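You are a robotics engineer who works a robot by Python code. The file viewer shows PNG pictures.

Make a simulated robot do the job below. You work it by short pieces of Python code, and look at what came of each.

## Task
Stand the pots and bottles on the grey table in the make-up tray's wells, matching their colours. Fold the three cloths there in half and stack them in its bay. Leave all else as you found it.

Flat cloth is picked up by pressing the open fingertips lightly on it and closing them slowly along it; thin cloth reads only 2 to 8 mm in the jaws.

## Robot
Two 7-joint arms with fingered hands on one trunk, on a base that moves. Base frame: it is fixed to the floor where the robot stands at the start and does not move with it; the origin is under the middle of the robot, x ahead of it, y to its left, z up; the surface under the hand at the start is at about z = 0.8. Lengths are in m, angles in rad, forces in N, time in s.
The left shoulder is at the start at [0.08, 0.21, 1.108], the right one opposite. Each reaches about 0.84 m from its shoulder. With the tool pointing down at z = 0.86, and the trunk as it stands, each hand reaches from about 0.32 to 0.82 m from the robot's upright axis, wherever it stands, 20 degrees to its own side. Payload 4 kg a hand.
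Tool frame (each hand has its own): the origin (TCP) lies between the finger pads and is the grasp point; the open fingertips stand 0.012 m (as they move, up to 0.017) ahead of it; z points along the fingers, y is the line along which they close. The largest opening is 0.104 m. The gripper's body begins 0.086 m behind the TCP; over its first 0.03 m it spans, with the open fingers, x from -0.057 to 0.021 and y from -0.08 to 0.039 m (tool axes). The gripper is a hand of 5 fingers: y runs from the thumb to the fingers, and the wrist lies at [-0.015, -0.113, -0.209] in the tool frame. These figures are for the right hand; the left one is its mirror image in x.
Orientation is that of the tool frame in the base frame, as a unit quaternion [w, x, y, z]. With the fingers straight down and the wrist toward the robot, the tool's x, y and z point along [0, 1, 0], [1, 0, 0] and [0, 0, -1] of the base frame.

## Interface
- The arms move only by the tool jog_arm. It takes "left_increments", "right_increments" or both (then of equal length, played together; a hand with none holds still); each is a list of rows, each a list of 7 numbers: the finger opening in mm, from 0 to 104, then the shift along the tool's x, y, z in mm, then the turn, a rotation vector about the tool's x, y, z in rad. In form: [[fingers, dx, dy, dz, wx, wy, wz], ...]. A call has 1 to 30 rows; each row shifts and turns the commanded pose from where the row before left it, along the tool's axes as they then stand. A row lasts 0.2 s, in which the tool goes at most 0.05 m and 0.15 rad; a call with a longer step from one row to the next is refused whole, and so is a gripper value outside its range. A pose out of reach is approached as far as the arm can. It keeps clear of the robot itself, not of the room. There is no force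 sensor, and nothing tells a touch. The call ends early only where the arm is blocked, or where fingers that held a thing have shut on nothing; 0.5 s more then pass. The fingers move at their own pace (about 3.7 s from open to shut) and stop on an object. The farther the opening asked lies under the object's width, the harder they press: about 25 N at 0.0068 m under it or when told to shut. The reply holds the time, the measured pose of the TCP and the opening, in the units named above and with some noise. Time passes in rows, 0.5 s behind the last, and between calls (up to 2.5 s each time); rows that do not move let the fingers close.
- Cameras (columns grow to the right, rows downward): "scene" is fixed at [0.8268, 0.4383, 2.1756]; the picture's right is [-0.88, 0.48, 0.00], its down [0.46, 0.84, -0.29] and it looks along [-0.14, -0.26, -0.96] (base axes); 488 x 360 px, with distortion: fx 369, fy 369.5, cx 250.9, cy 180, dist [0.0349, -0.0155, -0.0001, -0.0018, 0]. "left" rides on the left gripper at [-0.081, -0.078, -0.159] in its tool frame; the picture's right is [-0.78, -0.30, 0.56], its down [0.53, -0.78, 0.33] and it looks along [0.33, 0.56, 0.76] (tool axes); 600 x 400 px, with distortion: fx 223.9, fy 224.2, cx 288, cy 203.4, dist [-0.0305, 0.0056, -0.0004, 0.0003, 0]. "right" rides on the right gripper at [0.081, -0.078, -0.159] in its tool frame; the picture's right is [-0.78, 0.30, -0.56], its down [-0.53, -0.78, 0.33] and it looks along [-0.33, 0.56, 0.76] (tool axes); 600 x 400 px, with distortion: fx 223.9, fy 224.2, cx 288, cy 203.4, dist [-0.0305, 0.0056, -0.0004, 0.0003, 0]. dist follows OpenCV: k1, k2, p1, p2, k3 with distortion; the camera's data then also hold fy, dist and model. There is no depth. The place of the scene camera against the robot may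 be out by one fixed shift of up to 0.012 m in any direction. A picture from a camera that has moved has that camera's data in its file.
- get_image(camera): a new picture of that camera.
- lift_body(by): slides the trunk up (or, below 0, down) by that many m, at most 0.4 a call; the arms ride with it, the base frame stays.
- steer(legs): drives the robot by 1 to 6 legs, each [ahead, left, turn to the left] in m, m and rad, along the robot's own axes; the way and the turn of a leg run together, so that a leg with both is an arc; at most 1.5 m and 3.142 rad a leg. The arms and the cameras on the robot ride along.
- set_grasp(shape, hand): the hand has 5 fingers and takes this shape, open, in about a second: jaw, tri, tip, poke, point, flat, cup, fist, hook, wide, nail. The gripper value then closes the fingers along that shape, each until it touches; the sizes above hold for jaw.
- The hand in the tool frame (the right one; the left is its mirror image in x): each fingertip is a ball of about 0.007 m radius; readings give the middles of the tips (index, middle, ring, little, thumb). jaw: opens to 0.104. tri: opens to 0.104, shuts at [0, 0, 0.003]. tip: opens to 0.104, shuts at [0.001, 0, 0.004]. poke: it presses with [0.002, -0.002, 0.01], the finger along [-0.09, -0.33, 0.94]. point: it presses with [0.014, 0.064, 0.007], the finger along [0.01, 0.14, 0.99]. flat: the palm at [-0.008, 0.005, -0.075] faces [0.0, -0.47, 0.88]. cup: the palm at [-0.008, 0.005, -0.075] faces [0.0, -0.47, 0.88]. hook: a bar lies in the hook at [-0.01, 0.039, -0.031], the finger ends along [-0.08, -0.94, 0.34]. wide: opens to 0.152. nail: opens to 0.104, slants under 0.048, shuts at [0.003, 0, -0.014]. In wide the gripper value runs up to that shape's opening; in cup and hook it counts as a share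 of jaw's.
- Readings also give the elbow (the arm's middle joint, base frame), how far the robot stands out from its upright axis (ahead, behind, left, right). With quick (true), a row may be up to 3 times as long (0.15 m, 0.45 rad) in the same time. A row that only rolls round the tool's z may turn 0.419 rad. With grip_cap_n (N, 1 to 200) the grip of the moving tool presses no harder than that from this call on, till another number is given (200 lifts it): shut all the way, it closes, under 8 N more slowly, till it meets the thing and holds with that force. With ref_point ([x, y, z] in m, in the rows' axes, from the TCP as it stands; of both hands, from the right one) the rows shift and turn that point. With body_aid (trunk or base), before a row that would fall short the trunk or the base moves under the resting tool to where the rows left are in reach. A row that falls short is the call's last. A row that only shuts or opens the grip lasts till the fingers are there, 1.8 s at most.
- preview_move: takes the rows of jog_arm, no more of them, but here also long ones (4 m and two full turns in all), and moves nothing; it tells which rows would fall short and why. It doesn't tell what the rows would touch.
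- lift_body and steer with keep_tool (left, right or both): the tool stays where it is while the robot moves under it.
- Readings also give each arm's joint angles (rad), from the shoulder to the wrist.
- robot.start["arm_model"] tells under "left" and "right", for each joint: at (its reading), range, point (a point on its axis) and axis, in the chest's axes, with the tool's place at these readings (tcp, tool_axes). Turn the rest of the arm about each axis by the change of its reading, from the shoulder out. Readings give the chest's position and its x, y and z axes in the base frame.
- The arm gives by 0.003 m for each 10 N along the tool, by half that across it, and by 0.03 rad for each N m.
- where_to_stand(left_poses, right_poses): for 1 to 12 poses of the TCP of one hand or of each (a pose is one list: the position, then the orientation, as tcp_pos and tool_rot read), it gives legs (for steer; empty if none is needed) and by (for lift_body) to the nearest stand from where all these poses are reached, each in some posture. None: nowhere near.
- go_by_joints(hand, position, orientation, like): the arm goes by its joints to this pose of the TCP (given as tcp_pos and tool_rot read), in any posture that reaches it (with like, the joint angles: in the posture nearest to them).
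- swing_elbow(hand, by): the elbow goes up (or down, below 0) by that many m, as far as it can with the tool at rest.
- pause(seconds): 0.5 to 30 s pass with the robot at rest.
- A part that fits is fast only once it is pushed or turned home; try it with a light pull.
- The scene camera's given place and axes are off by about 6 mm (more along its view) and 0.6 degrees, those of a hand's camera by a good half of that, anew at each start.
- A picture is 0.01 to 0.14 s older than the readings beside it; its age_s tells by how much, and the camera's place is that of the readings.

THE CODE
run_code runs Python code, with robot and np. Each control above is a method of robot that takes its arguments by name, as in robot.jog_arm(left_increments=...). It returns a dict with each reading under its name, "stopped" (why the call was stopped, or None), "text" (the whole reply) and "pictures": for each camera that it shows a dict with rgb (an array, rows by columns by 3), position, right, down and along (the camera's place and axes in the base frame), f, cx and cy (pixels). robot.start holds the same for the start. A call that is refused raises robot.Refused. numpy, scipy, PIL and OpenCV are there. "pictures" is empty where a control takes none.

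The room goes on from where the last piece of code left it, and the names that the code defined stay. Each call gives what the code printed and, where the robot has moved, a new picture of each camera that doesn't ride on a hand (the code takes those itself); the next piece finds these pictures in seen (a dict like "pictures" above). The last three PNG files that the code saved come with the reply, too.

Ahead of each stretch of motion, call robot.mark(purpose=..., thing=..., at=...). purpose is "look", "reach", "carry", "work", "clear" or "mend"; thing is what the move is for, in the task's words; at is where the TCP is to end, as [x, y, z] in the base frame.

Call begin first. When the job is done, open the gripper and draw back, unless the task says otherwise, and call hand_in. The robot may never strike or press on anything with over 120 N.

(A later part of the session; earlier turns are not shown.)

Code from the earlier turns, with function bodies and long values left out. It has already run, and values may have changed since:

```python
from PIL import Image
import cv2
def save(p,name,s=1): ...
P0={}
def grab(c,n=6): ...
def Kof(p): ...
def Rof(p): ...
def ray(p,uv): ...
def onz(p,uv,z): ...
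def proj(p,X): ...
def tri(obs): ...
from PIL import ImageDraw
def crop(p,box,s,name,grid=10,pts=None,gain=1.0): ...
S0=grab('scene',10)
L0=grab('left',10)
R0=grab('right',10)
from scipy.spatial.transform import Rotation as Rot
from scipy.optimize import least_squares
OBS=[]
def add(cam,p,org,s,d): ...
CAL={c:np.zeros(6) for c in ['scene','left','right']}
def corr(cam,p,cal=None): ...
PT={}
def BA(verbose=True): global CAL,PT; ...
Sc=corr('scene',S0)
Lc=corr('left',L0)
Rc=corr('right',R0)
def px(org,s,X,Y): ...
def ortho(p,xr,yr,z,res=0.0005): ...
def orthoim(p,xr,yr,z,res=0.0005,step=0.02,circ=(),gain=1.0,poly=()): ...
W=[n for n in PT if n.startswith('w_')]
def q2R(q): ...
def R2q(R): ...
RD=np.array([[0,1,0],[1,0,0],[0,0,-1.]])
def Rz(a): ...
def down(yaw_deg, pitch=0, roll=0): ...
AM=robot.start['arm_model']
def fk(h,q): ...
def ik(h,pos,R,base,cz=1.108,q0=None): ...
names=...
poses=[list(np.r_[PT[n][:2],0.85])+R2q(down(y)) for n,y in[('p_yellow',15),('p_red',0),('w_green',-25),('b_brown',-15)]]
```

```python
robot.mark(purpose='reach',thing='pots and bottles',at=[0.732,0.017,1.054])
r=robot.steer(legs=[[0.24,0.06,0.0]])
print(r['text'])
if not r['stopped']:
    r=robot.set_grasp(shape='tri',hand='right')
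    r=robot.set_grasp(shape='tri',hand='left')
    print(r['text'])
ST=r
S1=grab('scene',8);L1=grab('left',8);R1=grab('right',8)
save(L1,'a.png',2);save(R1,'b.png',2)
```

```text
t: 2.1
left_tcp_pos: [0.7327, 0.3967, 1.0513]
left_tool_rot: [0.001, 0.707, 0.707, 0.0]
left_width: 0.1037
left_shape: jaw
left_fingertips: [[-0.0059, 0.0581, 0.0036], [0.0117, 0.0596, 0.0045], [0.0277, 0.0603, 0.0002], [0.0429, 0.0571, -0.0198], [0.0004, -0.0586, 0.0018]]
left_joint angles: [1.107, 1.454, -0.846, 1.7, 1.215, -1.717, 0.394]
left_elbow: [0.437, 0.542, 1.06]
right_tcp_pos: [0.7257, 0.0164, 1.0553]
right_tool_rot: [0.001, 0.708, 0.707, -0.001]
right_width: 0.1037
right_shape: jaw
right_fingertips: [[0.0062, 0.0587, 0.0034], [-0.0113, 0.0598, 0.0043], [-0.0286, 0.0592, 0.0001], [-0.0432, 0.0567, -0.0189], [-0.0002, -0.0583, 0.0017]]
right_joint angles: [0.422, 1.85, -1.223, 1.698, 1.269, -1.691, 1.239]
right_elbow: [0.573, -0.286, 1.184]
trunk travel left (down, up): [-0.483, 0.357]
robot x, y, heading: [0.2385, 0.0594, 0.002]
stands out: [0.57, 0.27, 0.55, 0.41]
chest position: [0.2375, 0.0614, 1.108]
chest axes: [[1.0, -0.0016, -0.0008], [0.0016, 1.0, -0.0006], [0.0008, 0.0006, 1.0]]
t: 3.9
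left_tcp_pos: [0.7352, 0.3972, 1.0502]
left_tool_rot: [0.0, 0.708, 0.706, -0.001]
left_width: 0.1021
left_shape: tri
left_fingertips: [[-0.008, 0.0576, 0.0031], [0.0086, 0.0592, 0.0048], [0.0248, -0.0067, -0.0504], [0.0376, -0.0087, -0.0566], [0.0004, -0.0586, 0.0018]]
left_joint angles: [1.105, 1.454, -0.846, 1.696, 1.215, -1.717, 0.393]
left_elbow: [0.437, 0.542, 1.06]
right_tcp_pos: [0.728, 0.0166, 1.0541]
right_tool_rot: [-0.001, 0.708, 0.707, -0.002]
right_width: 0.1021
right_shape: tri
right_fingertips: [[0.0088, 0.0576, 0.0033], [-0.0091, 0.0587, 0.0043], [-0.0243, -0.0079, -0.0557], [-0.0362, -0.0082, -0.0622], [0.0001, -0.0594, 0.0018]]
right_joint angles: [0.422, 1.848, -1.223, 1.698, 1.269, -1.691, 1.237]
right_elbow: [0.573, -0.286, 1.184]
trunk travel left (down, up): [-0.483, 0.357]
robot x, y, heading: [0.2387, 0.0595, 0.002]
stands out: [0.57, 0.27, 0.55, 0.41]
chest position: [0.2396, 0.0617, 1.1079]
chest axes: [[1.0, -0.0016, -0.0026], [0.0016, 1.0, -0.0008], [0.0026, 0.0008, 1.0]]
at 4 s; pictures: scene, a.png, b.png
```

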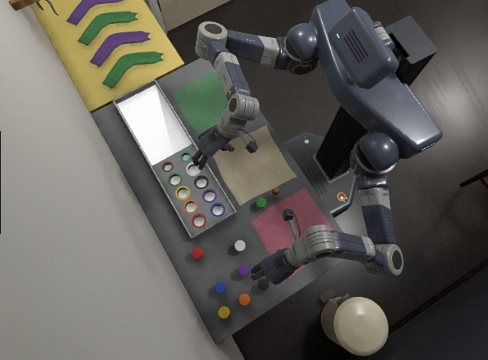

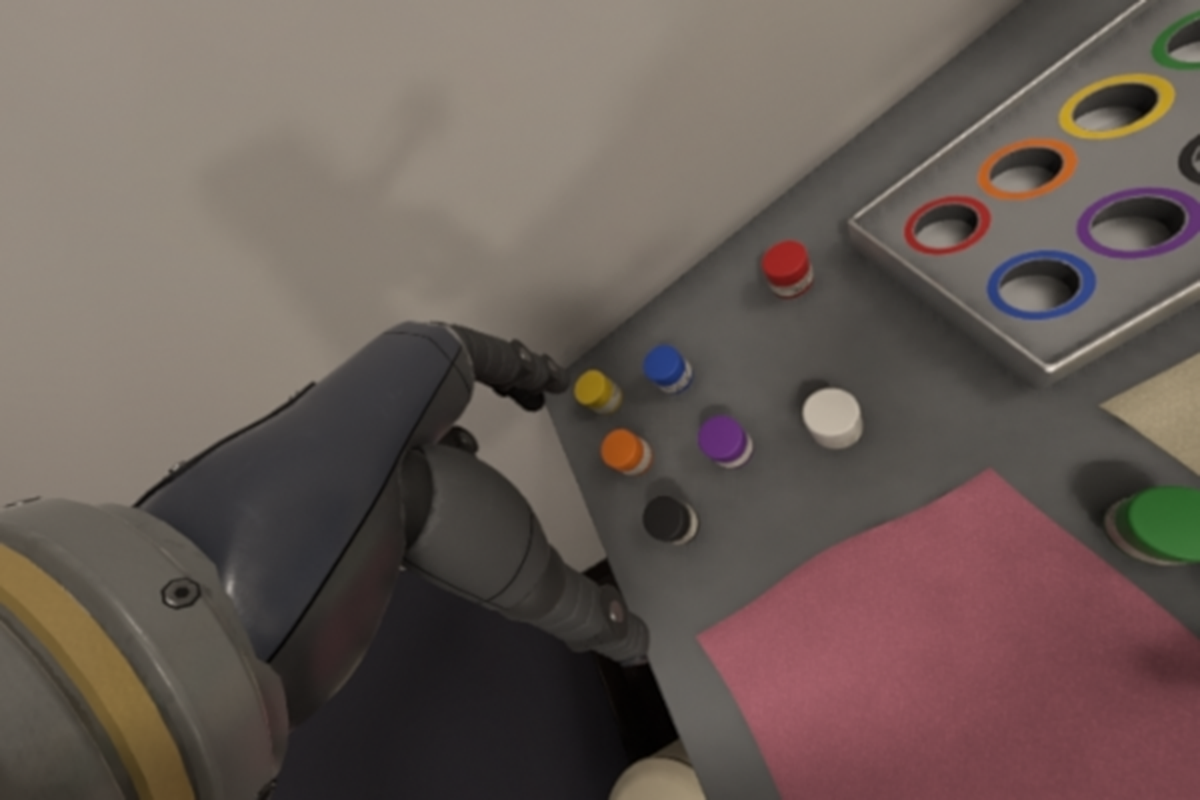

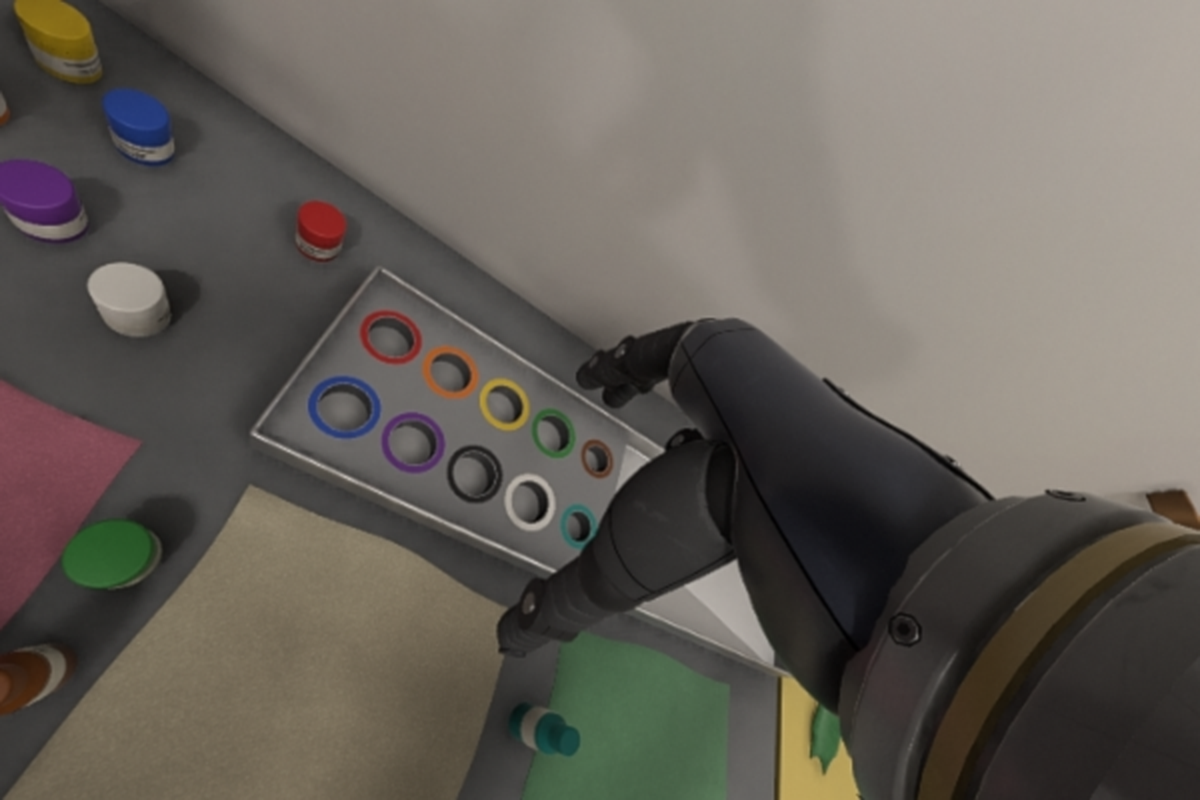

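```python
from scipy.ndimage import map_coordinates, gaussian_filter1d
def samp(p,P):
    sh=P.shape[:-1]; uv=proj(p,P.reshape(-1,3))
    img=p['rgb'].astype(float)
    v=np.stack([map_coordinates(img[...,c],[uv[:,1],uv[:,0]],order=3,mode='nearest') for c in range(3)],-1)
    ok=(uv[:,0]>1)&(uv[:,0]<img.shape[1]-2)&(uv[:,1]>1)&(uv[:,1]<img.shape[0]-2)
    return v.reshape(sh+(3,)),ok.reshape(sh)
def meas_circle(p,X,r,win=0.003,angs=None,fixr=False,its=3,minfrac=0.3):
    X=np.array(X,float); th=np.radians(np.arange(0,360,5) if angs is None else angs); r0=r
    U=np.stack([np.cos(th),np.sin(th),0*th],-1)
    for it in range(its):
        rr=r+np.linspace(-win,win,41)
        v,ok=samp(p,X+U[:,None]*rr[None,:,None])
        g=np.linalg.norm(gaussian_filter1d(v,2,axis=1,order=1,mode='nearest'),axis=-1)
        k=g.argmax(1); gm=g.max(1); good=ok.all(1)&(k>2)&(k<38)
        if good.sum()<8: return None
        good&=gm>minfrac*np.median(gm[good])
        E=(X+U*rr[k][:,None])[good,:2]
        f=lambda x: np.r_[np.linalg.norm(E-x[:2],axis=1)-x[2],(x[2]-r0)*(30 if fixr else 0)]
        s=least_squares(f,[X[0],X[1],r],loss='cauchy',f_scale=0.0004,x_scale=.001)
        X[:2]=s.x[:2]; r=s.x[2]
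    res=s.fun[:-1]
    return X,r,np.mean(np.abs(res)<0.0007)*good.mean(),np.median(np.abs(res))
PICS={'S0':('scene',S0),'L0':('left',L0),'R0':('right',R0),'L1':('left',L1),'R1':('right',R1)}
RW=lambda n: 0.0225 if n in('w_teal','w_brown') else 0.027
def automeas(key,names=None,thr=0.6,show=True,win=0.003):
    global OBS
    cam,p=PICS[key]; pc=corr(cam,p); out=[]
    for n in (names or [n for n in PT if n[:2] in('w_','p_')]):
        m=meas_circle(pc,PT[n],RW(n) if n[0]=='w' else 0.019,win=win)
        if m is None: continue
        X,r,fr,md=m
        okk=fr>thr
        if show: print(key,n,((X-PT[n])[:2]*1000).round(1),'r',round(r*1000,1),round(fr,2),'' if okk else 'REJ')
        if okk:
            OBS=[o for o in OBS if not(o[1] is p and o[2]==n)]
            OBS.append((cam,p,n,proj(pc,X)[0]))
for k in PICS: automeas(k)
```

```text
S0 p_black [0.  0.2] r 18.9 0.93 
S0 p_blue [0.2 0.2] r 18.5 0.71 
S0 p_green [-0.3 -0.3] r 17.9 0.89 
S0 p_orange [-0.   0.7] r 18.8 0.94 
S0 p_purple [0.2 1.2] r 18.1 0.82 
S0 p_red [ 0.5 -0.5] r 18.4 0.79 
S0 p_white [-0.8 -0.4] r 19.0 0.9 
S0 p_yellow [0.  0.3] r 19.1 0.78 
S0 w_black [ 0.4 -0. ] r 27.1 0.89 
S0 w_blue [ 0.3 -0.2] r 27.1 0.86 
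S0 w_brown [ 0.3 -0.2] r 22.3 0.9 
S0 w_green [-0.2 -0.3] r 27.3 0.83 
S0 w_orange [ 0.3 -0.1] r 28.7 0.75 
S0 w_purple [ 0.5 -0.2] r 27.2 0.82 
S0 w_red [-0.4 -0.4] r 27.1 0.92 
S0 w_teal [0.3 0.1] r 22.6 0.76 
S0 w_white [0.5 0.1] r 27.5 0.94 
S0 w_yellow [-0.2  0.1] r 27.4 0.97 
L0 p_black [-1.4  2.6] r 20.4 0.4 REJ
L0 p_blue [1.2 1.7] r 19.3 0.6 REJ
L0 p_green [0.1 0.4] r 18.7 0.86 
L0 p_orange [0.4 1.9] r 19.4 0.75 
L0 p_purple [1.5 2.4] r 19.0 0.81 
L0 p_red [0.7 1.1] r 19.1 0.62 
L0 p_white [-0.1  0.5] r 19.3 0.94 
L0 p_yellow [1.3 1.7] r 19.8 0.81 
L0 w_black [0.5 0.6] r 26.8 1.0 
L0 w_blue [0.6 0.6] r 27.0 1.0 
L0 w_green [0.4 0.4] r 27.2 0.6 REJ
L0 w_orange [0.3 1.1] r 28.1 0.49 REJ
L0 w_purple [0.6 0.6] r 26.9 1.0 
L0 w_red [0.3 0.6] r 26.8 1.0 
L0 w_white [0.6 0.7] r 27.6 0.99 
L0 w_yellow [0.  0.7] r 27.9 0.96 
R0 p_green [ 0.6 -0.1] r 19.0 0.86 
R0 p_purple [3.1 1.7] r 19.0 0.57 REJ
R0 p_red [ 2.3 -0.2] r 19.1 0.72 
R0 p_white [ 0.8 -0.3] r 19.2 0.92 
R0 w_black [ 0.5 -0.5] r 26.9 1.0 
R0 w_blue [ 1.  -0.3] r 27.0 0.99 
R0 w_brown [ 0.2 -0.6] r 22.2 0.96 
R0 w_green [ 0.3 -0.8] r 27.3 0.93 
R0 w_orange [ 1.2 -0.7] r 28.1 0.51 REJ
R0 w_purple [ 0.8 -0.4] r 27.0 0.99 
R0 w_red [ 0.8 -0.5] r 27.0 1.0 
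R0 w_teal [-0.1 -0.2] r 22.4 0.9 
R0 w_white [ 0.3 -0.2] r 27.6 0.9 
R0 w_yellow [-0.1 -0.7] r 27.7 0.92 
L1 p_black [0.5 1.2] r 18.9 0.82 
L1 p_blue [1.5 1.3] r 19.0 0.82 
L1 p_green [ 0.2 -0.2] r 18.7 0.51 REJ
L1 p_orange [0.8 1.8] r 19.2 0.92 
L1 p_purple [1.5 2. ] r 18.7 0.86 
L1 p_red [1.1 0.8] r 18.7 0.9 
L1 p_white [-0.2  0.3] r 19.2 0.97 
L1 p_yellow [1.7 1.6] r 19.4 0.94 
L1 w_black [0.6 0.1] r 27.3 0.19 REJ
L1 w_blue [0.7 0.4] r 27.2 1.0 
L1 w_green [0.5 0.3] r 27.1 0.4 REJ
L1 w_orange [0.7 0.3] r 27.3 1.0 
L1 w_purple [0.8 0.4] r 27.1 0.81 
L1 w_red [0.2 0.4] r 26.9 1.0 
L1 w_yellow [0.2 0.4] r 27.5 1.0 
R1 p_blue [2.7 0.9] r 19.0 0.93 
R1 p_green [ 1.3 -1.5] r 20.0 0.46 REJ
R1 p_purple [2.3 2. ] r 19.0 0.64 
R1 p_red [ 1.7 -0.4] r 18.9 0.94 
R1 p_white [ 0.2 -0.4] r 19.0 0.93 
R1 p_yellow [2.9 0.8] r 19.1 0.65 
R1 w_black [ 0.2 -0.2] r 27.0 1.0 
R1 w_blue [ 0.7 -0.1] r 27.2 1.0 
R1 w_brown [ 0.  -0.2] r 22.0 1.0 
R1 w_green [-0.  -0.4] r 27.1 0.99 
R1 w_orange [ 0.6 -0.3] r 27.4 1.0 
R1 w_purple [ 0.5 -0.3] r 27.2 1.0 
R1 w_red [ 0.2 -0.5] r 27.0 1.0 
R1 w_teal [-0.1  0.6] r 22.0 0.76 
R1 w_white [0.2 0.1] r 27.5 1.0 
R1 w_yellow [-0.1 -0.4] r 27.7 1.0
at 4 s; pictures: none, as the robot has not moved
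```

```python
OBS=[o for o in OBS if not (o[1] is L0 and o[2] in('p_blue','w_orange')) and not (o[1] is R0 and o[2]=='w_orange')]
add('right',R1,(0,0),2,dict(b_teal=(568,741)))
zs=BA(False)
for k in PICS: automeas(k,show=False)
zs=BA(True)
crop(R1,(230,335,310,390),10,'a.png',10,gain=1.5)
crop(R0,(85,105,165,180),10,'b.png',10,gain=1.5)
crop(L1,(440,60,600,170),8,'c.png',10,gain=1.5)
```

```text
zs [0.8272 0.8415 0.8032 0.8362] [0.0025 0.0025 0.0026 0.0026] cost 17.75464846848076
scene [-0.0045 -0.0033  0.0012  0.0077 -0.0019  0.0079]
left [-0.0004 -0.0001  0.0011 -0.0039  0.0015 -0.0026]
right [-0.0002  0.0005 -0.001   0.0004 -0.0017  0.0072]
zs [0.8272 0.8414 0.8032 0.8362] [0.0025 0.0025 0.0026 0.0026] cost 18.0974803049498
scene [-0.0044 -0.0031  0.0012  0.0076 -0.0019  0.0079]
left [-0.0004 -0.0001  0.0011 -0.0039  0.0014 -0.0025]
right [-0.0002  0.0005 -0.001   0.0005 -0.0018  0.0072]
T_FL [1.0108 0.5332 0.8027] [0.0031 0.0026 0.0027] [('s', [-0.1, -0.3]), ('l', [-0.5, -0.1])]
T_NL [0.4179 0.5003 0.8026] [0.0021 0.0024 0.0027] [('s', [-0.0, -0.5]), ('l', [-0.5, -0.2])]
T_NR [ 0.4751 -0.5084  0.8034] [0.0025 0.004  0.0027] [('s', [-0.4, 0.4]), ('r', [0.0, 0.3])]
b_brown [0.5779 0.1726 0.8776] [0.0019 0.0017 0.0025] [('s', [0.2, -0.6]), ('l', [-0.4, 0.0]), ('r', [0.2, 0.2])]
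b_teal [ 0.6371 -0.1429  0.8756] [0.0021 0.0022 0.0026] [('s', [0.1, 0.2]), ('r', [-0.2, 0.1]), ('r', [0.4, 0.0])]
c_bFL [0.7146 0.147  0.8036] [0.0022 0.0018 0.0027] [('s', [-0.1, 0.2]), ('l', [-0.0, 0.0]), ('r', [0.1, 0.1])]
c_bFR [ 0.715  -0.1024  0.8035] [0.0023 0.0022 0.0027] [('s', [-0.1, -0.2]), ('l', [-0.1, -0.0]), ('r', [-0.0, 0.3])]
c_bNL [0.4631 0.149  0.8025] [0.0019 0.0017 0.0027] [('s', [0.3, -0.2]), ('l', [-0.2, -0.1]), ('r', [0.1, -0.1])]
c_bNR [ 0.4634 -0.0991  0.803 ] [0.002  0.0021 0.0027] [('s', [0.3, -0.0]), ('r', [0.1, -0.0])]
c_gFL [ 0.7217 -0.1548  0.8033] [0.0024 0.0024 0.0027] [('s', [-0.1, -0.0]), ('r', [-0.0, 0.1])]
c_gFR [ 0.7401 -0.3999  0.8032] [0.0029 0.0036 0.0028] [('s', [-0.0, 0.0])]
c_gNR [ 0.4907 -0.4151  0.8032] [0.0024 0.0034 0.0027] [('s', [0.0, -0.0]), ('r', [0.0, 0.1])]
c_pFL [0.6881 0.4666 0.8035] [0.0023 0.0022 0.0027] [('s', [-0.1, 0.1]), ('l', [-0.1, -0.1])]
c_pFR [0.7098 0.2181 0.8031] [0.0021 0.0018 0.0026] [('s', [-0.2, -0.1]), ('l', [0.0, -0.0]), ('r', [0.1, -0.0])]
c_pNL [0.4368 0.4454 0.8035] [0.002  0.0022 0.0027] [('s', [0.2, 0.3]), ('l', [-0.1, -0.2])]
c_pNR [0.4587 0.1989 0.8038] [0.0019 0.0017 0.0027] [('s', [0.1, -0.1]), ('l', [-0.4, 0.2]), ('r', [0.4, 0.1])]
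p_black [0.7776 0.438  0.8414] [0.0022 0.0021 0.0025] [('s', [-0.0, 0.0]), ('l', [0.1, -0.0])]
p_blue [0.913  0.3744 0.8415] [0.0025 0.002  0.0025] [('s', [-0.1, 0.2]), ('l', [-0.0, -0.2]), ('l', [0.0, 0.0]), ('r', [-0.3, 0.2])]
p_green [0.6428 0.1796 0.8414] [0.0019 0.0017 0.0025] [('s', [-0.0, 0.1]), ('l', [-0.0, -0.1]), ('r', [0.0, 0.0])]
p_orange [0.8581 0.4503 0.8414] [0.0024 0.0022 0.0025] [('s', [-0.0, 0.0]), ('l', [-0.1, -0.2]), ('l', [0.1, 0.0])]
p_purple [0.8149 0.3622 0.8416] [0.0022 0.0019 0.0025] [('s', [-0.1, 0.1]), ('l', [-0.1, -0.1]), ('l', [0.0, 0.1]), ('r', [-0.2, 0.2])]
p_red [0.9309 0.2321 0.8413] [0.0025 0.0019 0.0025] [('s', [0.1, 0.1]), ('l', [-0.0, -0.3]), ('r', [0.0, 0.1]), ('l', [0.1, -0.1]), ('r', [-0.2, -0.0])]
p_white [0.7867 0.2811 0.8414] [0.0021 0.0018 0.0025] [('s', [-0.0, 0.0]), ('l', [0.0, -0.1]), ('r', [0.0, 0.1]), ('l', [0.2, -0.1]), ('r', [-0.2, 0.0])]
p_yellow [0.9395 0.4532 0.8415] [0.0026 0.0023 0.0025] [('s', [-0.2, 0.1]), ('l', [-0.0, -0.2]), ('l', [0.1, 0.0]), ('r', [-0.4, 0.1])]
tFL [0.9265 0.1721 0.836 ] [0.0026 0.002  0.0026] [('s', [-0.1, -0.2]), ('l', [0.0, -0.2]), ('r', [-0.1, -0.0])]
tFR [ 0.9614 -0.4707  0.8362] [0.0033 0.004  0.0027] [('s', [-0.0, 0.0])]
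tNL [0.7412 0.1627 0.8363] [0.0022 0.0018 0.0026] [('s', [-0.2, -0.2]), ('l', [-0.3, -0.1]), ('r', [0.0, 0.4])]
tNR [ 0.7757 -0.479   0.8362] [0.003  0.0039 0.0027] [('s', [-0.0, 0.0])]
w_black [ 8.034e-01 -4.000e-04  8.272e-01] [0.0022 0.0019 0.0026] [('s', [0.1, 0.0]), ('l', [0.0, -0.1]), ('r', [0.1, 0.1]), ('r', [-0.0, -0.0])]
w_blue [0.7968 0.1234 0.8273] [0.0021 0.0018 0.0025] [('s', [0.0, 0.1]), ('l', [0.0, -0.1]), ('r', [0.1, 0.1]), ('l', [0.0, -0.0]), ('r', [-0.0, 0.1])]
w_brown [ 0.8898 -0.1179  0.8272] [0.0026 0.0023 0.0026] [('s', [0.0, 0.1]), ('r', [0.1, 0.0]), ('r', [0.0, -0.0])]
w_green [ 0.8865 -0.058   0.8272] [0.0025 0.0021 0.0026] [('s', [0.0, 0.1]), ('l', [0.0, -0.1]), ('r', [0.1, 0.0]), ('r', [0.0, 0.0])]
w_orange [0.88   0.0659 0.8273] [0.0024 0.0019 0.0026] [('s', [0.1, 0.0]), ('r', [0.2, 0.3]), ('l', [-0.1, -0.0]), ('r', [-0.1, 0.0])]
w_purple [0.8001 0.0615 0.8272] [0.0022 0.0018 0.0025] [('s', [0.0, 0.0]), ('l', [0.0, -0.1]), ('r', [0.1, 0.1]), ('l', [0.0, -0.0]), ('r', [-0.1, -0.1])]
w_red [0.8767 0.1276 0.8273] [0.0023 0.0019 0.0025] [('s', [-0.0, 0.1]), ('l', [0.1, -0.0]), ('r', [0.1, 0.1]), ('l', [0.0, -0.0]), ('r', [-0.0, -0.0])]
w_teal [ 0.8099 -0.1222  0.8272] [0.0024 0.0022 0.0026] [('s', [0.1, 0.1]), ('r', [0.1, -0.0]), ('r', [0.1, 0.0])]
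w_white [ 0.8067 -0.0622  0.8272] [0.0023 0.0021 0.0026] [('s', [0.0, 0.0]), ('l', [0.0, -0.1]), ('r', [0.1, 0.1]), ('r', [-0.0, -0.0])]
w_yellow [0.8833 0.0039 0.8272] [0.0024 0.002  0.0026] [('s', [0.0, -0.0]), ('l', [0.1, -0.1]), ('r', [0.1, 0.0]), ('l', [-0.0, -0.0]), ('r', [-0.0, 0.0])]
at 4 s; pictures: a.png, b.png, c.png
```

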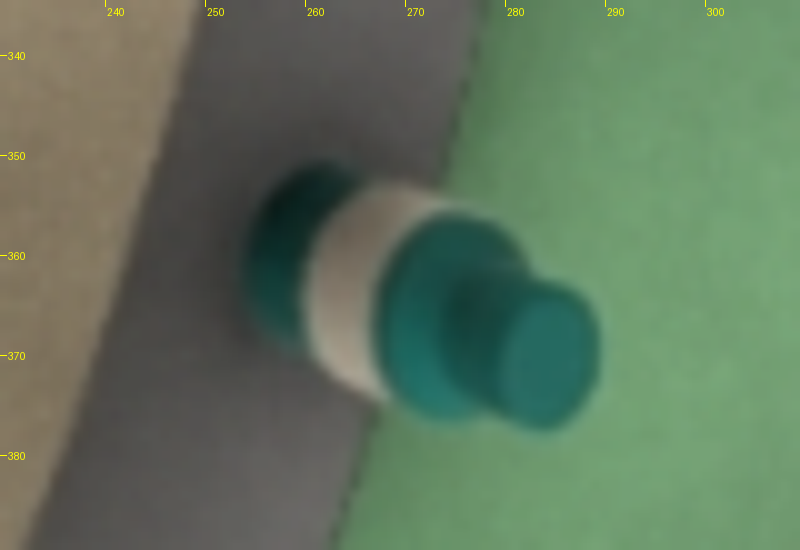

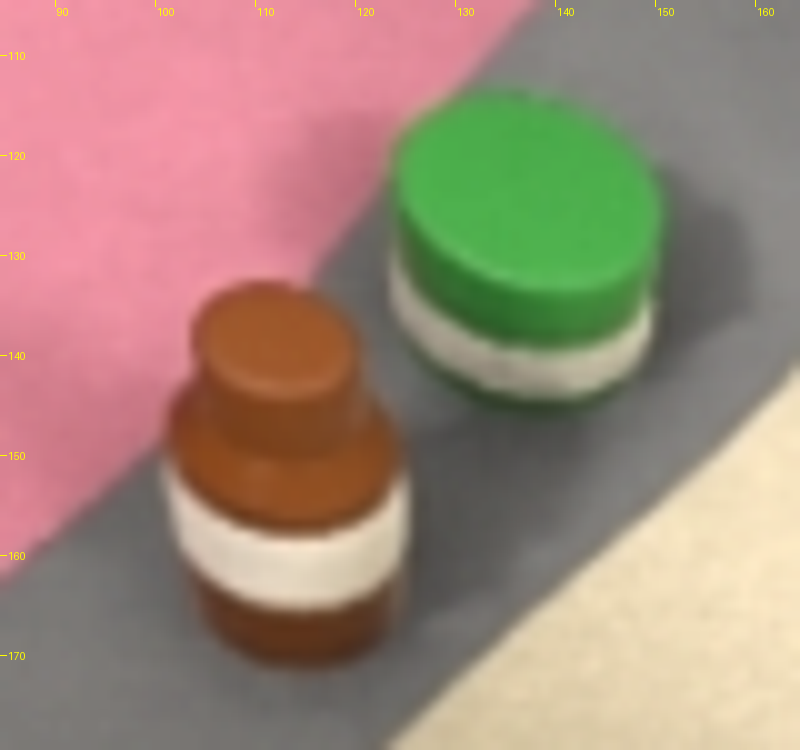

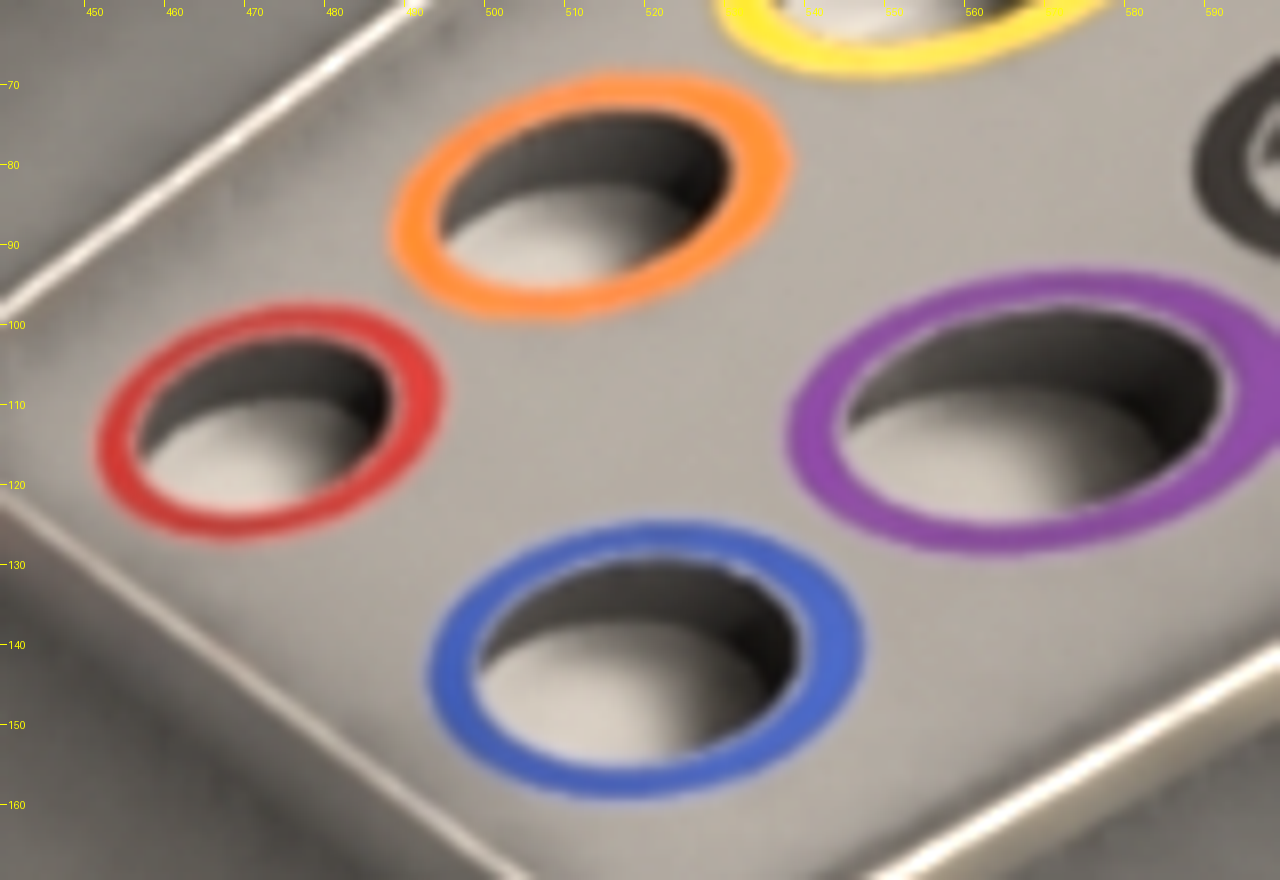

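```python
for key in['L1','R1']:
    cam,p=PICS[key];pc=corr(cam,p)
    for n in['w_orange','w_yellow','w_white','w_red','w_blue','w_teal','w_brown']:
        X=PT[n]; d=X-pc['position']; a=np.degrees(np.arctan2(d[1],d[0]))
        m=meas_circle(pc,X,RW(n)-0.0075,win=0.003,angs=a+np.arange(-80,81,4))
        if m is None: continue
        th=np.radians(a+np.arange(-70,71,4));U=np.stack([np.cos(th),np.sin(th),0*th],-1);rr=RW(n)-0.0075+np.linspace(-.003,.003,61)
        v,ok=samp(pc,X+U[:,None]*rr[None,:,None]);g=np.gradient(v.mean(0).sum(-1))
        print(key,n,round(m[1]*1000,1),((m[0]-X)*1000).round(1),'edge',round(rr[g.argmax()]*1000,1))
def circ(X,r,n=48,R=np.eye(3)):
    t=np.linspace(0,2*np.pi,n,endpoint=False); return np.array(X)+(np.stack([np.cos(t),np.sin(t),0*t],-1)*r)@R.T
def bottle(X,z0=0.8032,rb=0.0145,rc=0.0095,h=0.0735,hb=0.045):
    return np.vstack([circ([X[0],X[1],z0],rb),circ([X[0],X[1],z0+hb],rb),circ([X[0],X[1],z0+h],rc),circ([X[0],X[1],z0+h-0.018],rc)])
crop(R1,(240,340,300,390),14,'a.png',10,gain=1.5,pts=proj(corr('right',R1),bottle(PT['b_teal'])))
crop(R0,(85,105,165,180),12,'b.png',10,gain=1.5,pts=proj(corr('right',R0),np.vstack([bottle(PT['b_brown']),circ(PT['p_green'],.019),circ(PT['p_green']-[0,0,.038],.019)])))
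crop(L0,(385,130,455,200),12,'c.png',10,gain=1.5,pts=proj(corr('left',L0),np.vstack([bottle(PT['b_brown']),circ(PT['p_green'],.019),circ(PT['p_green']-[0,0,.038],.019)])))
```

```text
L1 w_orange 20.2 [-0.6  0.5  0. ] edge 19.6
L1 w_yellow 20.4 [-0.4  0.6  0. ] edge 19.9
L1 w_red 19.8 [-0.5  0.4  0. ] edge 19.3
L1 w_blue 19.7 [-0.2  0.2  0. ] edge 19.6
R1 w_orange 20.2 [-0.3 -0.1  0. ] edge 19.9
R1 w_yellow 20.1 [-0.1  0.1  0. ] edge 20.0
R1 w_white 20.4 [-0.2  0.5  0. ] edge 20.1
R1 w_red 19.9 [-0.5 -0.   0. ] edge 19.6
R1 w_blue 19.8 [-0.  -0.1  0. ] edge 19.8
R1 w_teal 14.7 [-0.4  0.5  0. ] edge 14.2
R1 w_brown 14.5 [-0.7  0.   0. ] edge 14.2
at 4 s; pictures: a.png, b.png, c.png
```

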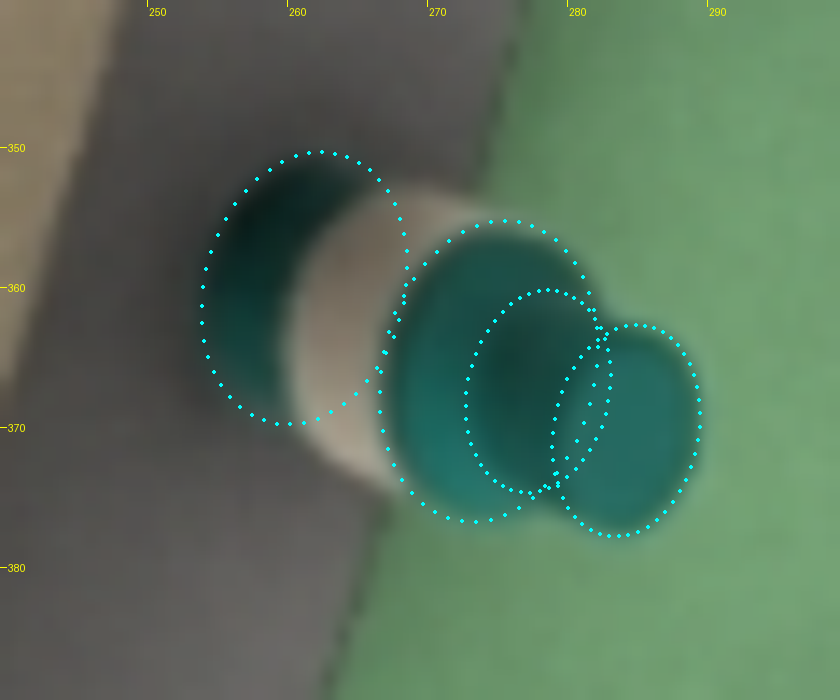

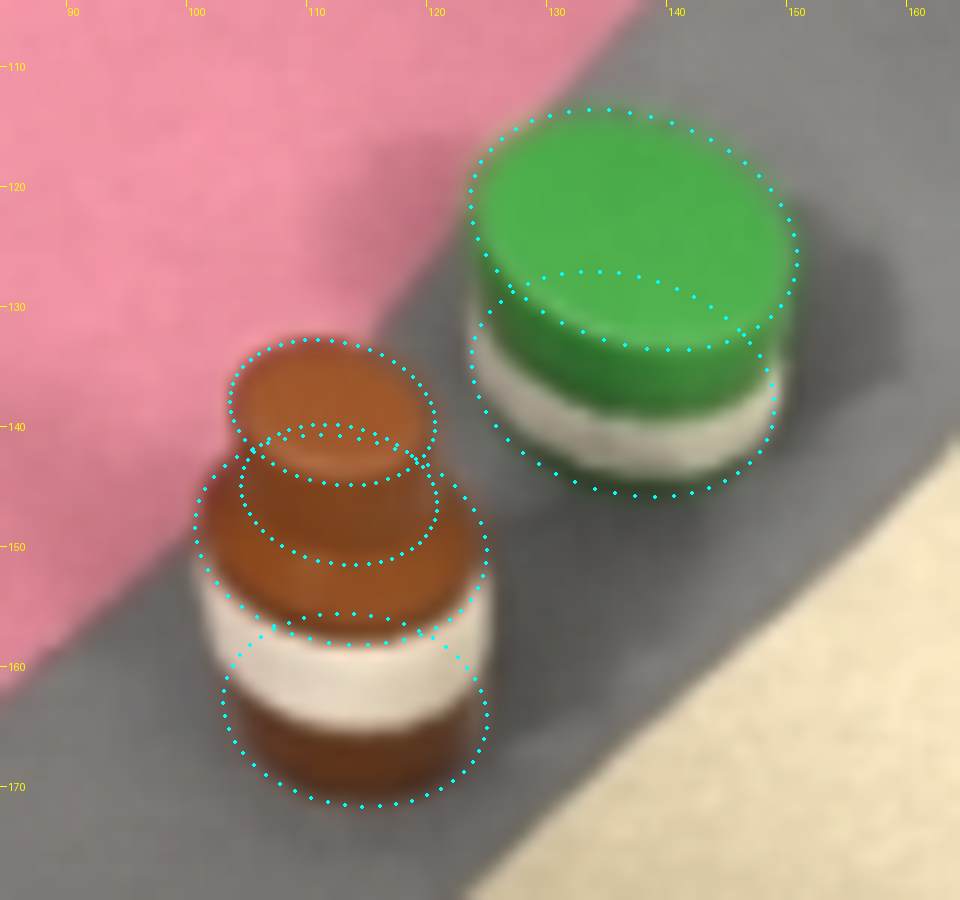

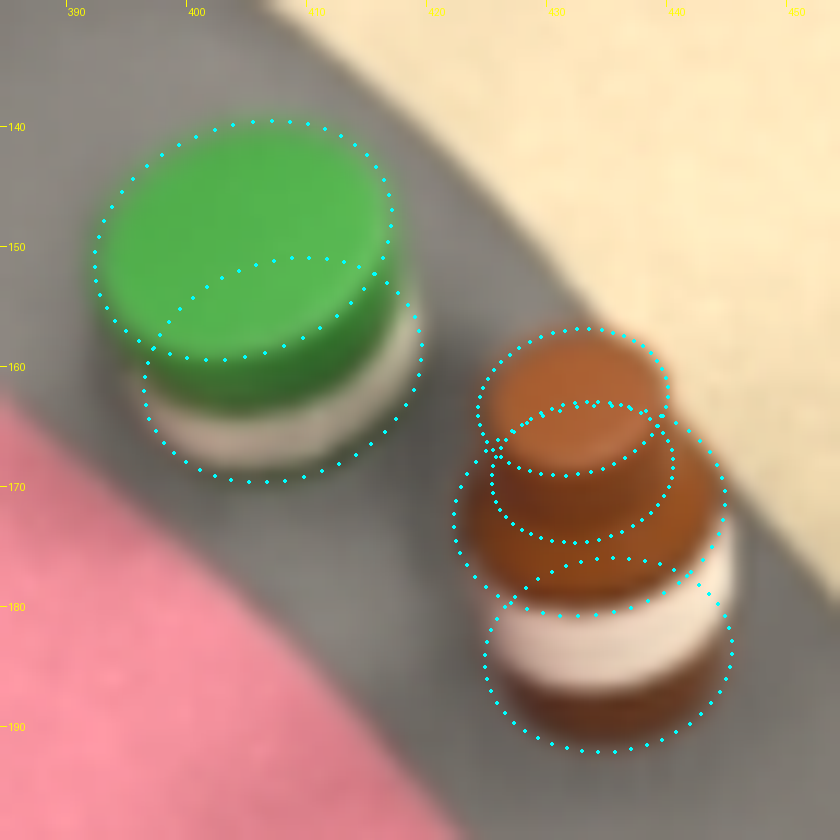

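```python
from scipy.spatial.transform import Slerp
from scipy.interpolate import BSpline
def state(n=4):
    rs=[robot.get_image(camera='scene') for i in range(n)]
    s={}
    for h in['left','right']:
        s[h]=dict(p=np.mean([r[h+'_tcp_pos'] for r in rs],0),R=Rot.from_matrix([q2R(r[h+'_tool_rot']) for r in rs]).mean().as_matrix(),w=np.mean([r[h+'_width'] for r in rs]),tips=np.mean([r[h+'_fingertips'] for r in rs],0),q=rs[-1][h+'_joint angles'],el=rs[-1][h+'_elbow'])
    s['base']=np.array(rs[-1]['robot x, y, heading']); s['t']=rs[-1]['t']; s['chest']=rs[-1]['chest position']
    return s
def blend(pts,rad=0.04,N=400):
    pts=[np.array(p,float) for p in pts]; out=[pts[0]]
    for i in range(1,len(pts)-1):
        a,b,c=pts[i-1:i+2]; la=np.linalg.norm(b-a);lc=np.linalg.norm(c-b)
        rd=rad[i-1] if np.ndim(rad) else rad
        ra=min(rd,la*(0.5 if i>1 else 0.9)); rc=min(rd,lc*(0.5 if i<len(pts)-2 else 0.9))
        A=b+(a-b)/max(la,1e-9)*ra;C=b+(c-b)/max(lc,1e-9)*rc
        for t in np.linspace(0,1,20): out.append((1-t)**2*A+2*t*(1-t)*b+t*t*C)
    out.append(pts[-1]); out=np.array(out)
    s=np.r_[0,np.cumsum(np.linalg.norm(np.diff(out,axis=0),axis=1))]
    return out,s
def profile(L,vmax,a0,a1):
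    # per-row fractions: ramp up by a0 per row, down by a1 per row
    for n in range(1,200):
        v=np.minimum(vmax,np.minimum(a0*np.arange(1,n+1),a1*np.arange(n,0,-1)))
        if v.sum()>=L: return np.cumsum(v)/v.sum()
def plan(p0,R0,pts,R1=None,rad=0.04,vmax=0.045,a0=0.014,a1=0.011,n=None,rot=(0,1)):
    R1=R0 if R1 is None else R1
    out,s=blend([p0]+list(pts),rad); L=max(s[-1],1e-6)
    ang=np.linalg.norm(Rot.from_matrix(R0.T@R1).as_rotvec())
    u=profile(max(L,ang/(rot[1]-rot[0])*0.045/0.12),vmax,a0,a1)
    if n is not None and n!=len(u): u=np.interp(np.arange(1,n+1)/n,np.arange(len(u)+1)/len(u),np.r_[0,u])
    P=np.stack([np.interp(u*L,s,out[:,k]) for k in range(3)],-1)
    Rs=Slerp([0,1],Rot.from_matrix([R0,R1]))(np.clip((u-rot[0])/(rot[1]-rot[0]),0,1)).as_matrix()
    return list(zip(P,Rs))
def torows(p0,R0,poses,g):
    rows=[];p,R=p0,R0
    for i,(P,Rn) in enumerate(poses):
        gi=g[min(i,len(g)-1)] if np.ndim(g) else g
        rows.append([float(gi)]+list(map(float,R.T@(P-p)*1000))+list(map(float,Rot.from_matrix(R.T@Rn).as_rotvec())));p,R=P,Rn
    return rows
def ypr(R):
    e=Rot.from_matrix(R@RD.T).as_euler('ZYX',degrees=True); return np.array([e[0],-e[1],e[2]])
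def show(s,hs=('left','right')):
    for h in hs: print(h,'p',s[h]['p'].round(4),'ypr',ypr(s[h]['R']).round(2),'w',round(s[h]['w']*1000,1),'el',s[h]['el'],'q',np.round(s[h]['q'],2),'\n   tips',(s[h]['tips']*1000).round(1).tolist())
    print('t',s['t'],'base',s['base'])
def jog(rows,check=True,**kw):
    global ST
    args={h+'_increments':v for h,v in rows.items()}
    if check:
        pv=robot.preview_move(**args)
        if check=='only' or 'short' in pv['text'] and 'no row' not in pv['text'].lower() and 'none' not in pv['text'].lower():
            print('PREVIEW',pv['text']); return None
    r=robot.jog_arm(**args,**kw)
    if r['stopped']: print('STOPPED',r['stopped']); print(r['text'])
    ST=state(); return r
ST=state(); show(ST)
h='right';s=ST[h]
tgt=np.r_[PT['b_teal'][:2],0.905]
rows=torows(s['p'],s['R'],plan(s['p'],s['R'],[tgt+[0,0,.06],tgt],down(3),rad=.06),48)
print(len(rows)); pv=robot.preview_move(right_increments=rows); print(pv)
```

```text
Traceback (most recent call last):
  File "code11", line 57, in <module>
    ST=state(); show(ST)
  File "code11", line 8, in state
    s[h]=dict(p=np.mean([r[h+'_tcp_pos'] for r in rs],0),R=Rot.from_matrix([q2R(r[h+'_tool_rot']) for r in rs]).mean().as_matrix(),w=np.mean([r[h+'_width'] for r in rs]),tips=np.mean([r[h+'_fingertips'] for r in rs],0),q=rs[-1][h+'_joint angles'],el=rs[-1][h+'_elbow'])
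                         ~^^^^^^^^^^^^^^
KeyError: 'left_tcp_pos'
at 4 s; pictures: none, as the robot has not moved
```

```python
x=robot.get_image(camera='right'); print({k:v for k,v in x.items() if k!='pictures'})
p0=np.array(r['right_tcp_pos']);R0_=q2R(r['right_tool_rot'])
tgt=np.r_[PT['b_teal'][:2],0.905]
rows=torows(p0,R0_,plan(p0,R0_,[tgt+[0,0,.06],tgt],down(3),rad=.06),48)
print(len(rows)); pv=robot.preview_move(right_increments=rows); print(pv)
for i in range(4):
    p=robot.get_image(camera='right')['pictures']['right']; print(p['position'],p['right'],p['along'])
```

```text
{'stopped': None, 'text': 'taken', 'taken': ''}
9
{'stopped': None, 'text': 'every row is in reach\nright fingertips at the last pose, as now bent (base frame): [[0.694, -0.131, 0.902], [0.696, -0.149, 0.901], [0.631, -0.169, 0.96], [0.63, -0.18, 0.967], [0.577, -0.147, 0.903]]', 'every row is in reach': '', 'right fingertips at the last pose, as now bent (base frame)': [[0.694, -0.131, 0.902], [0.696, -0.149, 0.901], [0.631, -0.169, 0.96], [0.63, -0.18, 0.967], [0.577, -0.147, 0.903]], 'pictures': {}}
[0.6513 0.099  1.2133] [ 0.2948 -0.7771  0.5562] [ 0.5531 -0.3358 -0.7624]
[0.6513 0.099  1.2133] [ 0.2948 -0.7771  0.5562] [ 0.5531 -0.3358 -0.7624]
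[0.6513 0.099  1.2133] [ 0.2948 -0.7771  0.5562] [ 0.5531 -0.3358 -0.7624]
[0.6513 0.099  1.2133] [ 0.2948 -0.7771  0.5562] [ 0.5531 -0.3358 -0.7624]
at 4 s; pictures: scene
```

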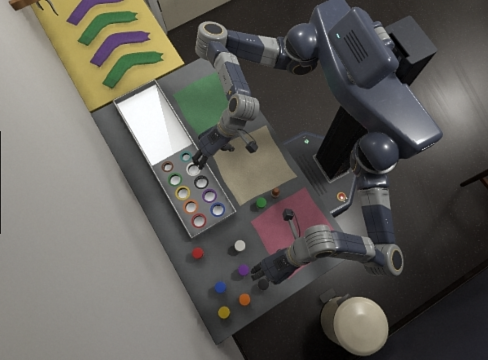

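```python
def state(r):
    s={}
    for h in['left','right']:
        s[h]=dict(p=np.array(r[h+'_tcp_pos']),R=q2R(r[h+'_tool_rot']),w=r[h+'_width'],tips=np.array(r[h+'_fingertips']),q=r[h+'_joint angles'],el=r[h+'_elbow'])
    s['base']=np.array(r['robot x, y, heading']); s['t']=r['t']; s['chest']=r['chest position']
    return s
MS={'left':[],'right':[]}
def mount_sample(h,s,p):
    MS[h].append((s[h]['R'].T@(p['position']-s[h]['p']),s[h]['R'].T@Rof(p).T))
ST=state(r)
for h in MS:
    mount_sample(h,state(robot.start),P0[h])
mount_sample('left',ST,L1);mount_sample('right',ST,R1)
def jog(rows,check=True,**kw):
    global ST,LAST
    args={h+'_increments':v for h,v in rows.items()}
    if check:
        pv=robot.preview_move(**args)
        if not pv['text'].startswith('every row is in reach'):
            print('PREVIEW',pv['text']); raise RuntimeError('preview')
    r=robot.jog_arm(**args,**kw); LAST=r
    ST=state(r)
    if r['stopped']: print('STOPPED',r['stopped']); print(r['text']); raise RuntimeError('stopped')
    return r
def go(h,pts,R1,g,purpose,thing,rad=0.05,cap=None,**kw):
    s=ST[h]; robot.mark(purpose=purpose,thing=thing,at=[float(v) for v in pts[-1]])
    rows=torows(s['p'],s['R'],plan(s['p'],s['R'],pts,R1,rad=rad,**kw),g)
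    return jog({h:rows},**({'grip_cap_n':cap} if cap else {}))
h='right'
tgt=np.r_[PT['b_teal'][:2],0.905]
go(h,[tgt+[0,0,.06],tgt],down(3),48,'reach','teal bottle',rad=.06)
show(ST,[h])
R2=grab('right',6); mount_sample(h,ST,R2); print([m[0].round(4) for m in MS[h]])
PICS['R2']=('right',R2)
automeas('R2')
save(R2,'a.png',2)
crop(R2,(200,150,380,330),6,'b.png',10,gain=1.5,pts=proj(corr('right',R2),bottle(PT['b_teal'],rb=.014)))
```

```text
right p [ 0.6366 -0.1439  0.9057] ypr [ 2.76  0.08 -0.24] w 47.0 el [0.401, -0.433, 1.056] q [ 1.21  1.4  -1.46  2.31  0.97 -1.42  1.02] 
   tips [[8.3, 30.9, 3.5], [-9.4, 31.1, 4.7], [-24.3, -7.9, -55.7], [-37.1, -7.4, -62.1], [0.4, -31.3, 3.4]]
t 6.7 base [0.2387 0.0595 0.002 ]
[array([ 0.0822, -0.0774, -0.1589]), array([ 0.0821, -0.0775, -0.159 ]), array([ 0.0819, -0.0774, -0.1592])]
R2 w_black [ 0.3 -0.2] r 27.1 1.0 
R2 w_blue [0.5 0.1] r 27.3 1.0 
R2 w_brown [ 0.3 -0.3] r 22.2 1.0 
R2 w_green [ 0.5 -0.3] r 27.3 0.99 
R2 w_orange [ 0.7 -0.2] r 27.5 0.94 
R2 w_purple [ 0.4 -0. ] r 27.3 1.0 
R2 w_red [ 0.6 -0.1] r 27.0 0.58 REJ
R2 w_teal [ 0.  -0.3] r 22.2 1.0 
R2 w_white [ 0.3 -0.4] r 27.6 1.0 
R2 w_yellow [ 0.5 -0.2] r 27.7 1.0
at 7 s; pictures: scene, a.png, b.png
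```

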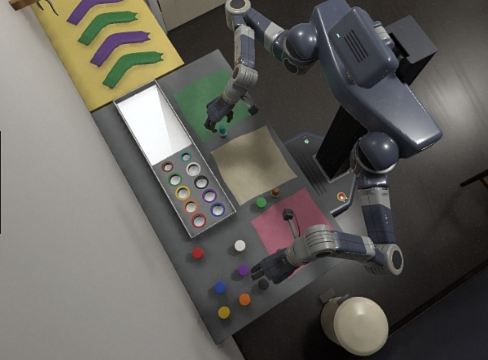

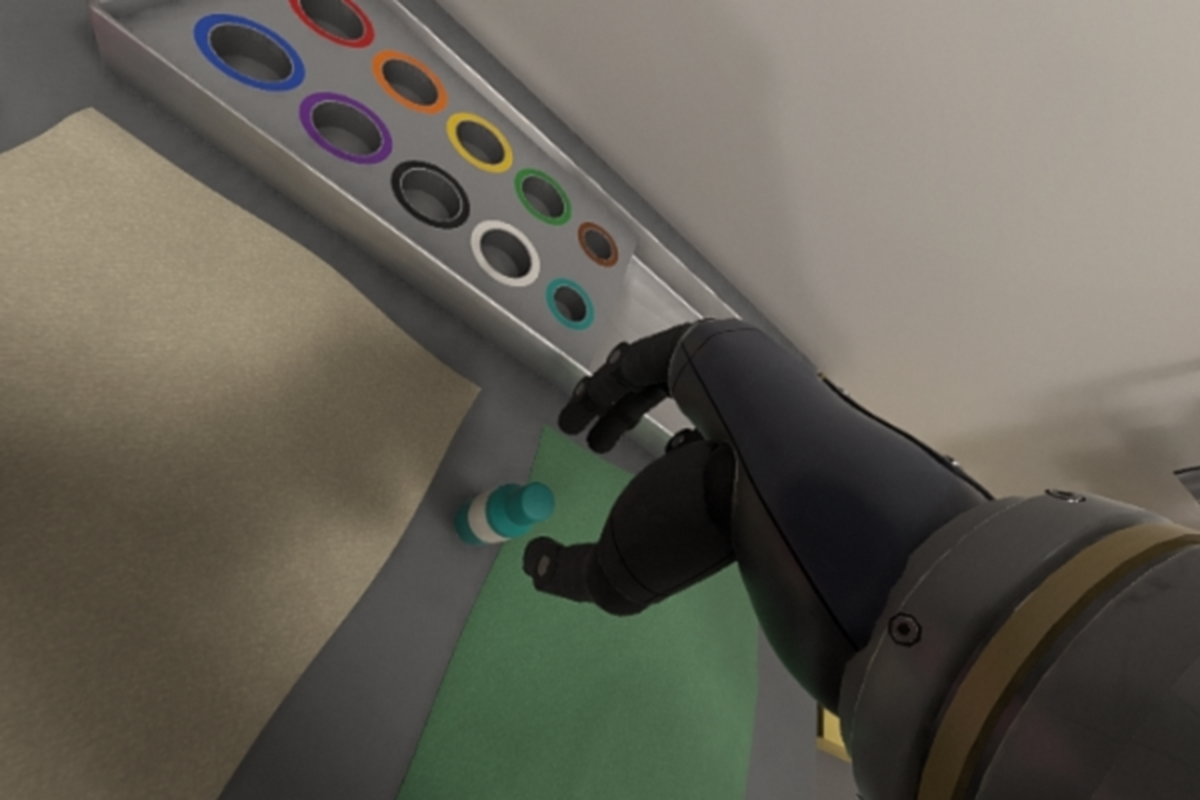

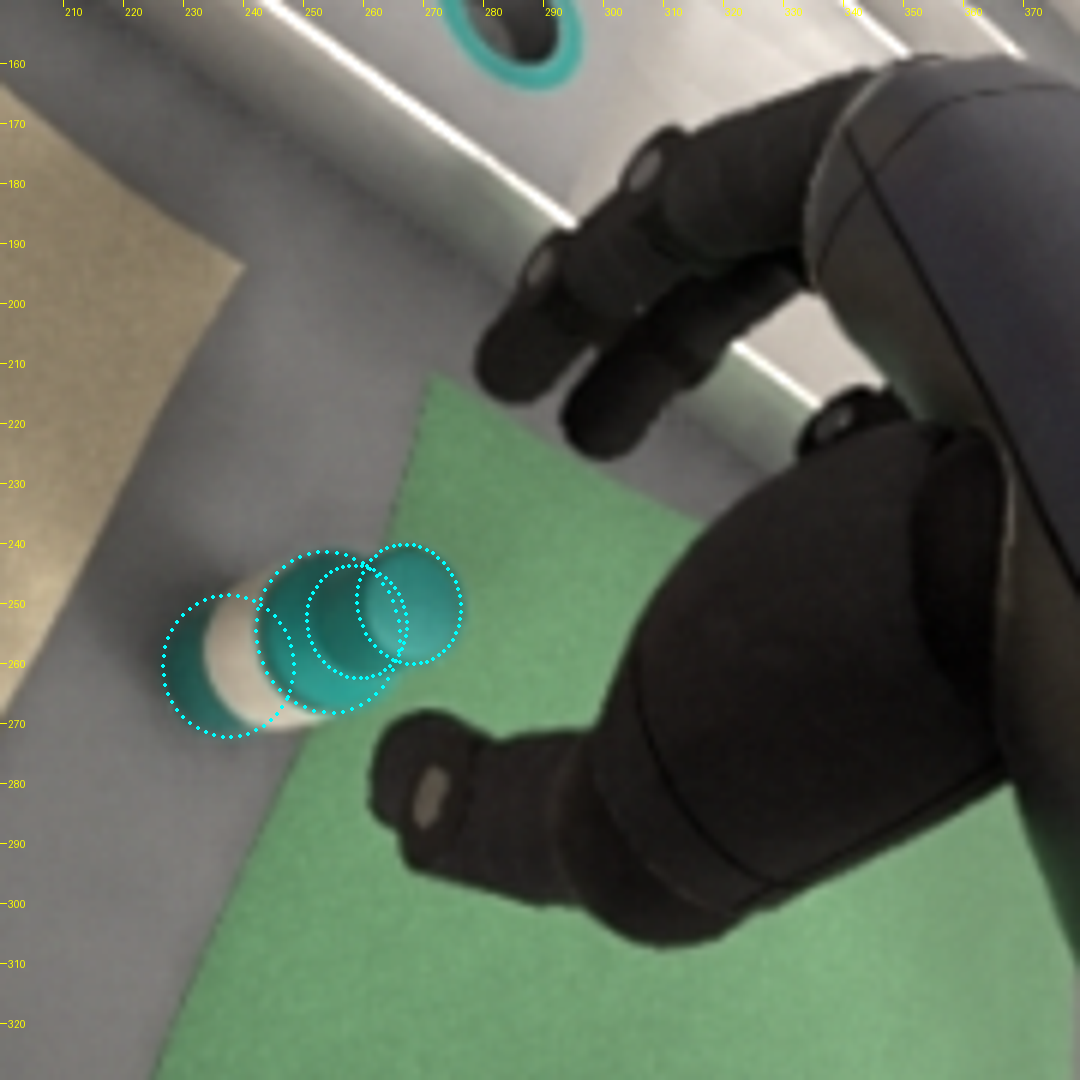

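```python
ZT=0.8032; ZD=0.8272
def descend_grip(h,tgt,R,g,thing,cap=10):
    s=ST[h]; robot.mark(purpose='reach',thing=thing,at=[float(v) for v in tgt])
    poses=plan(s['p'],s['R'],[tgt],R,vmax=.03,a0=.012,a1=.007)
    rows=torows(s['p'],s['R'],poses,g)+[[0,0,0,0,0,0,0]]
    return jog({h:rows},grip_cap_n=cap)
h='right'
descend_grip(h,np.r_[PT['b_teal'][:2],0.843],down(3),48,'teal bottle')
show(ST,[h])
G=grab('right',4); SG=ST
if 0.022<ST[h]['w']<0.032:
    W=PT['w_teal']; p=ST[h]['p']
    go(h,[np.r_[p[:2],0.91],np.r_[W[:2],0.91],np.r_[W[:2],0.876]],down(3),0,'carry','teal bottle',rad=.045)
    show(ST,[h])
    R3=grab('right',8); mount_sample(h,ST,R3); PICS['R3']=('right',R3)
    automeas('R3',[n for n in PT if n[0]=='w'])
    crop(G,(220,180,340,300),8,'a.png',10,gain=1.5)
    crop(R3,(220,180,340,300),8,'b.png',10,gain=1.5)
```

```text
right p [ 0.6377 -0.1427  0.8429] ypr [3.32 0.25 0.24] w 19.7 el [0.382, -0.429, 1.02] q [ 1.27  1.26 -1.73  2.28  0.7  -1.29  1.02] 
   tips [[9.0, 14.1, 4.0], [-7.7, 16.5, 4.2], [-24.9, -6.1, -60.2], [-36.0, -8.1, -65.9], [-0.8, -20.1, 3.5]]
t 10.0 base [0.2387 0.0595 0.002 ]
at 10 s; pictures: scene
```

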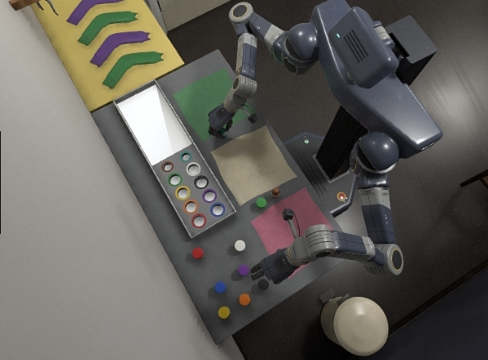

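```python
def tool2base(s,X): return s['p']+np.array(X)@s['R'].T
Gc=corr('right',G)
crop(G,(230,180,340,290),9,'a.png',10,gain=2.2)
crop(G,(230,180,340,290),9,'b.png',10,gain=2.2,pts=proj(Gc,np.vstack([bottle(PT['b_teal'],rb=.014),tool2base(ST['right'],ST['right']['tips'])])))
```

```text
at 10 s; pictures: a.png, b.png
```

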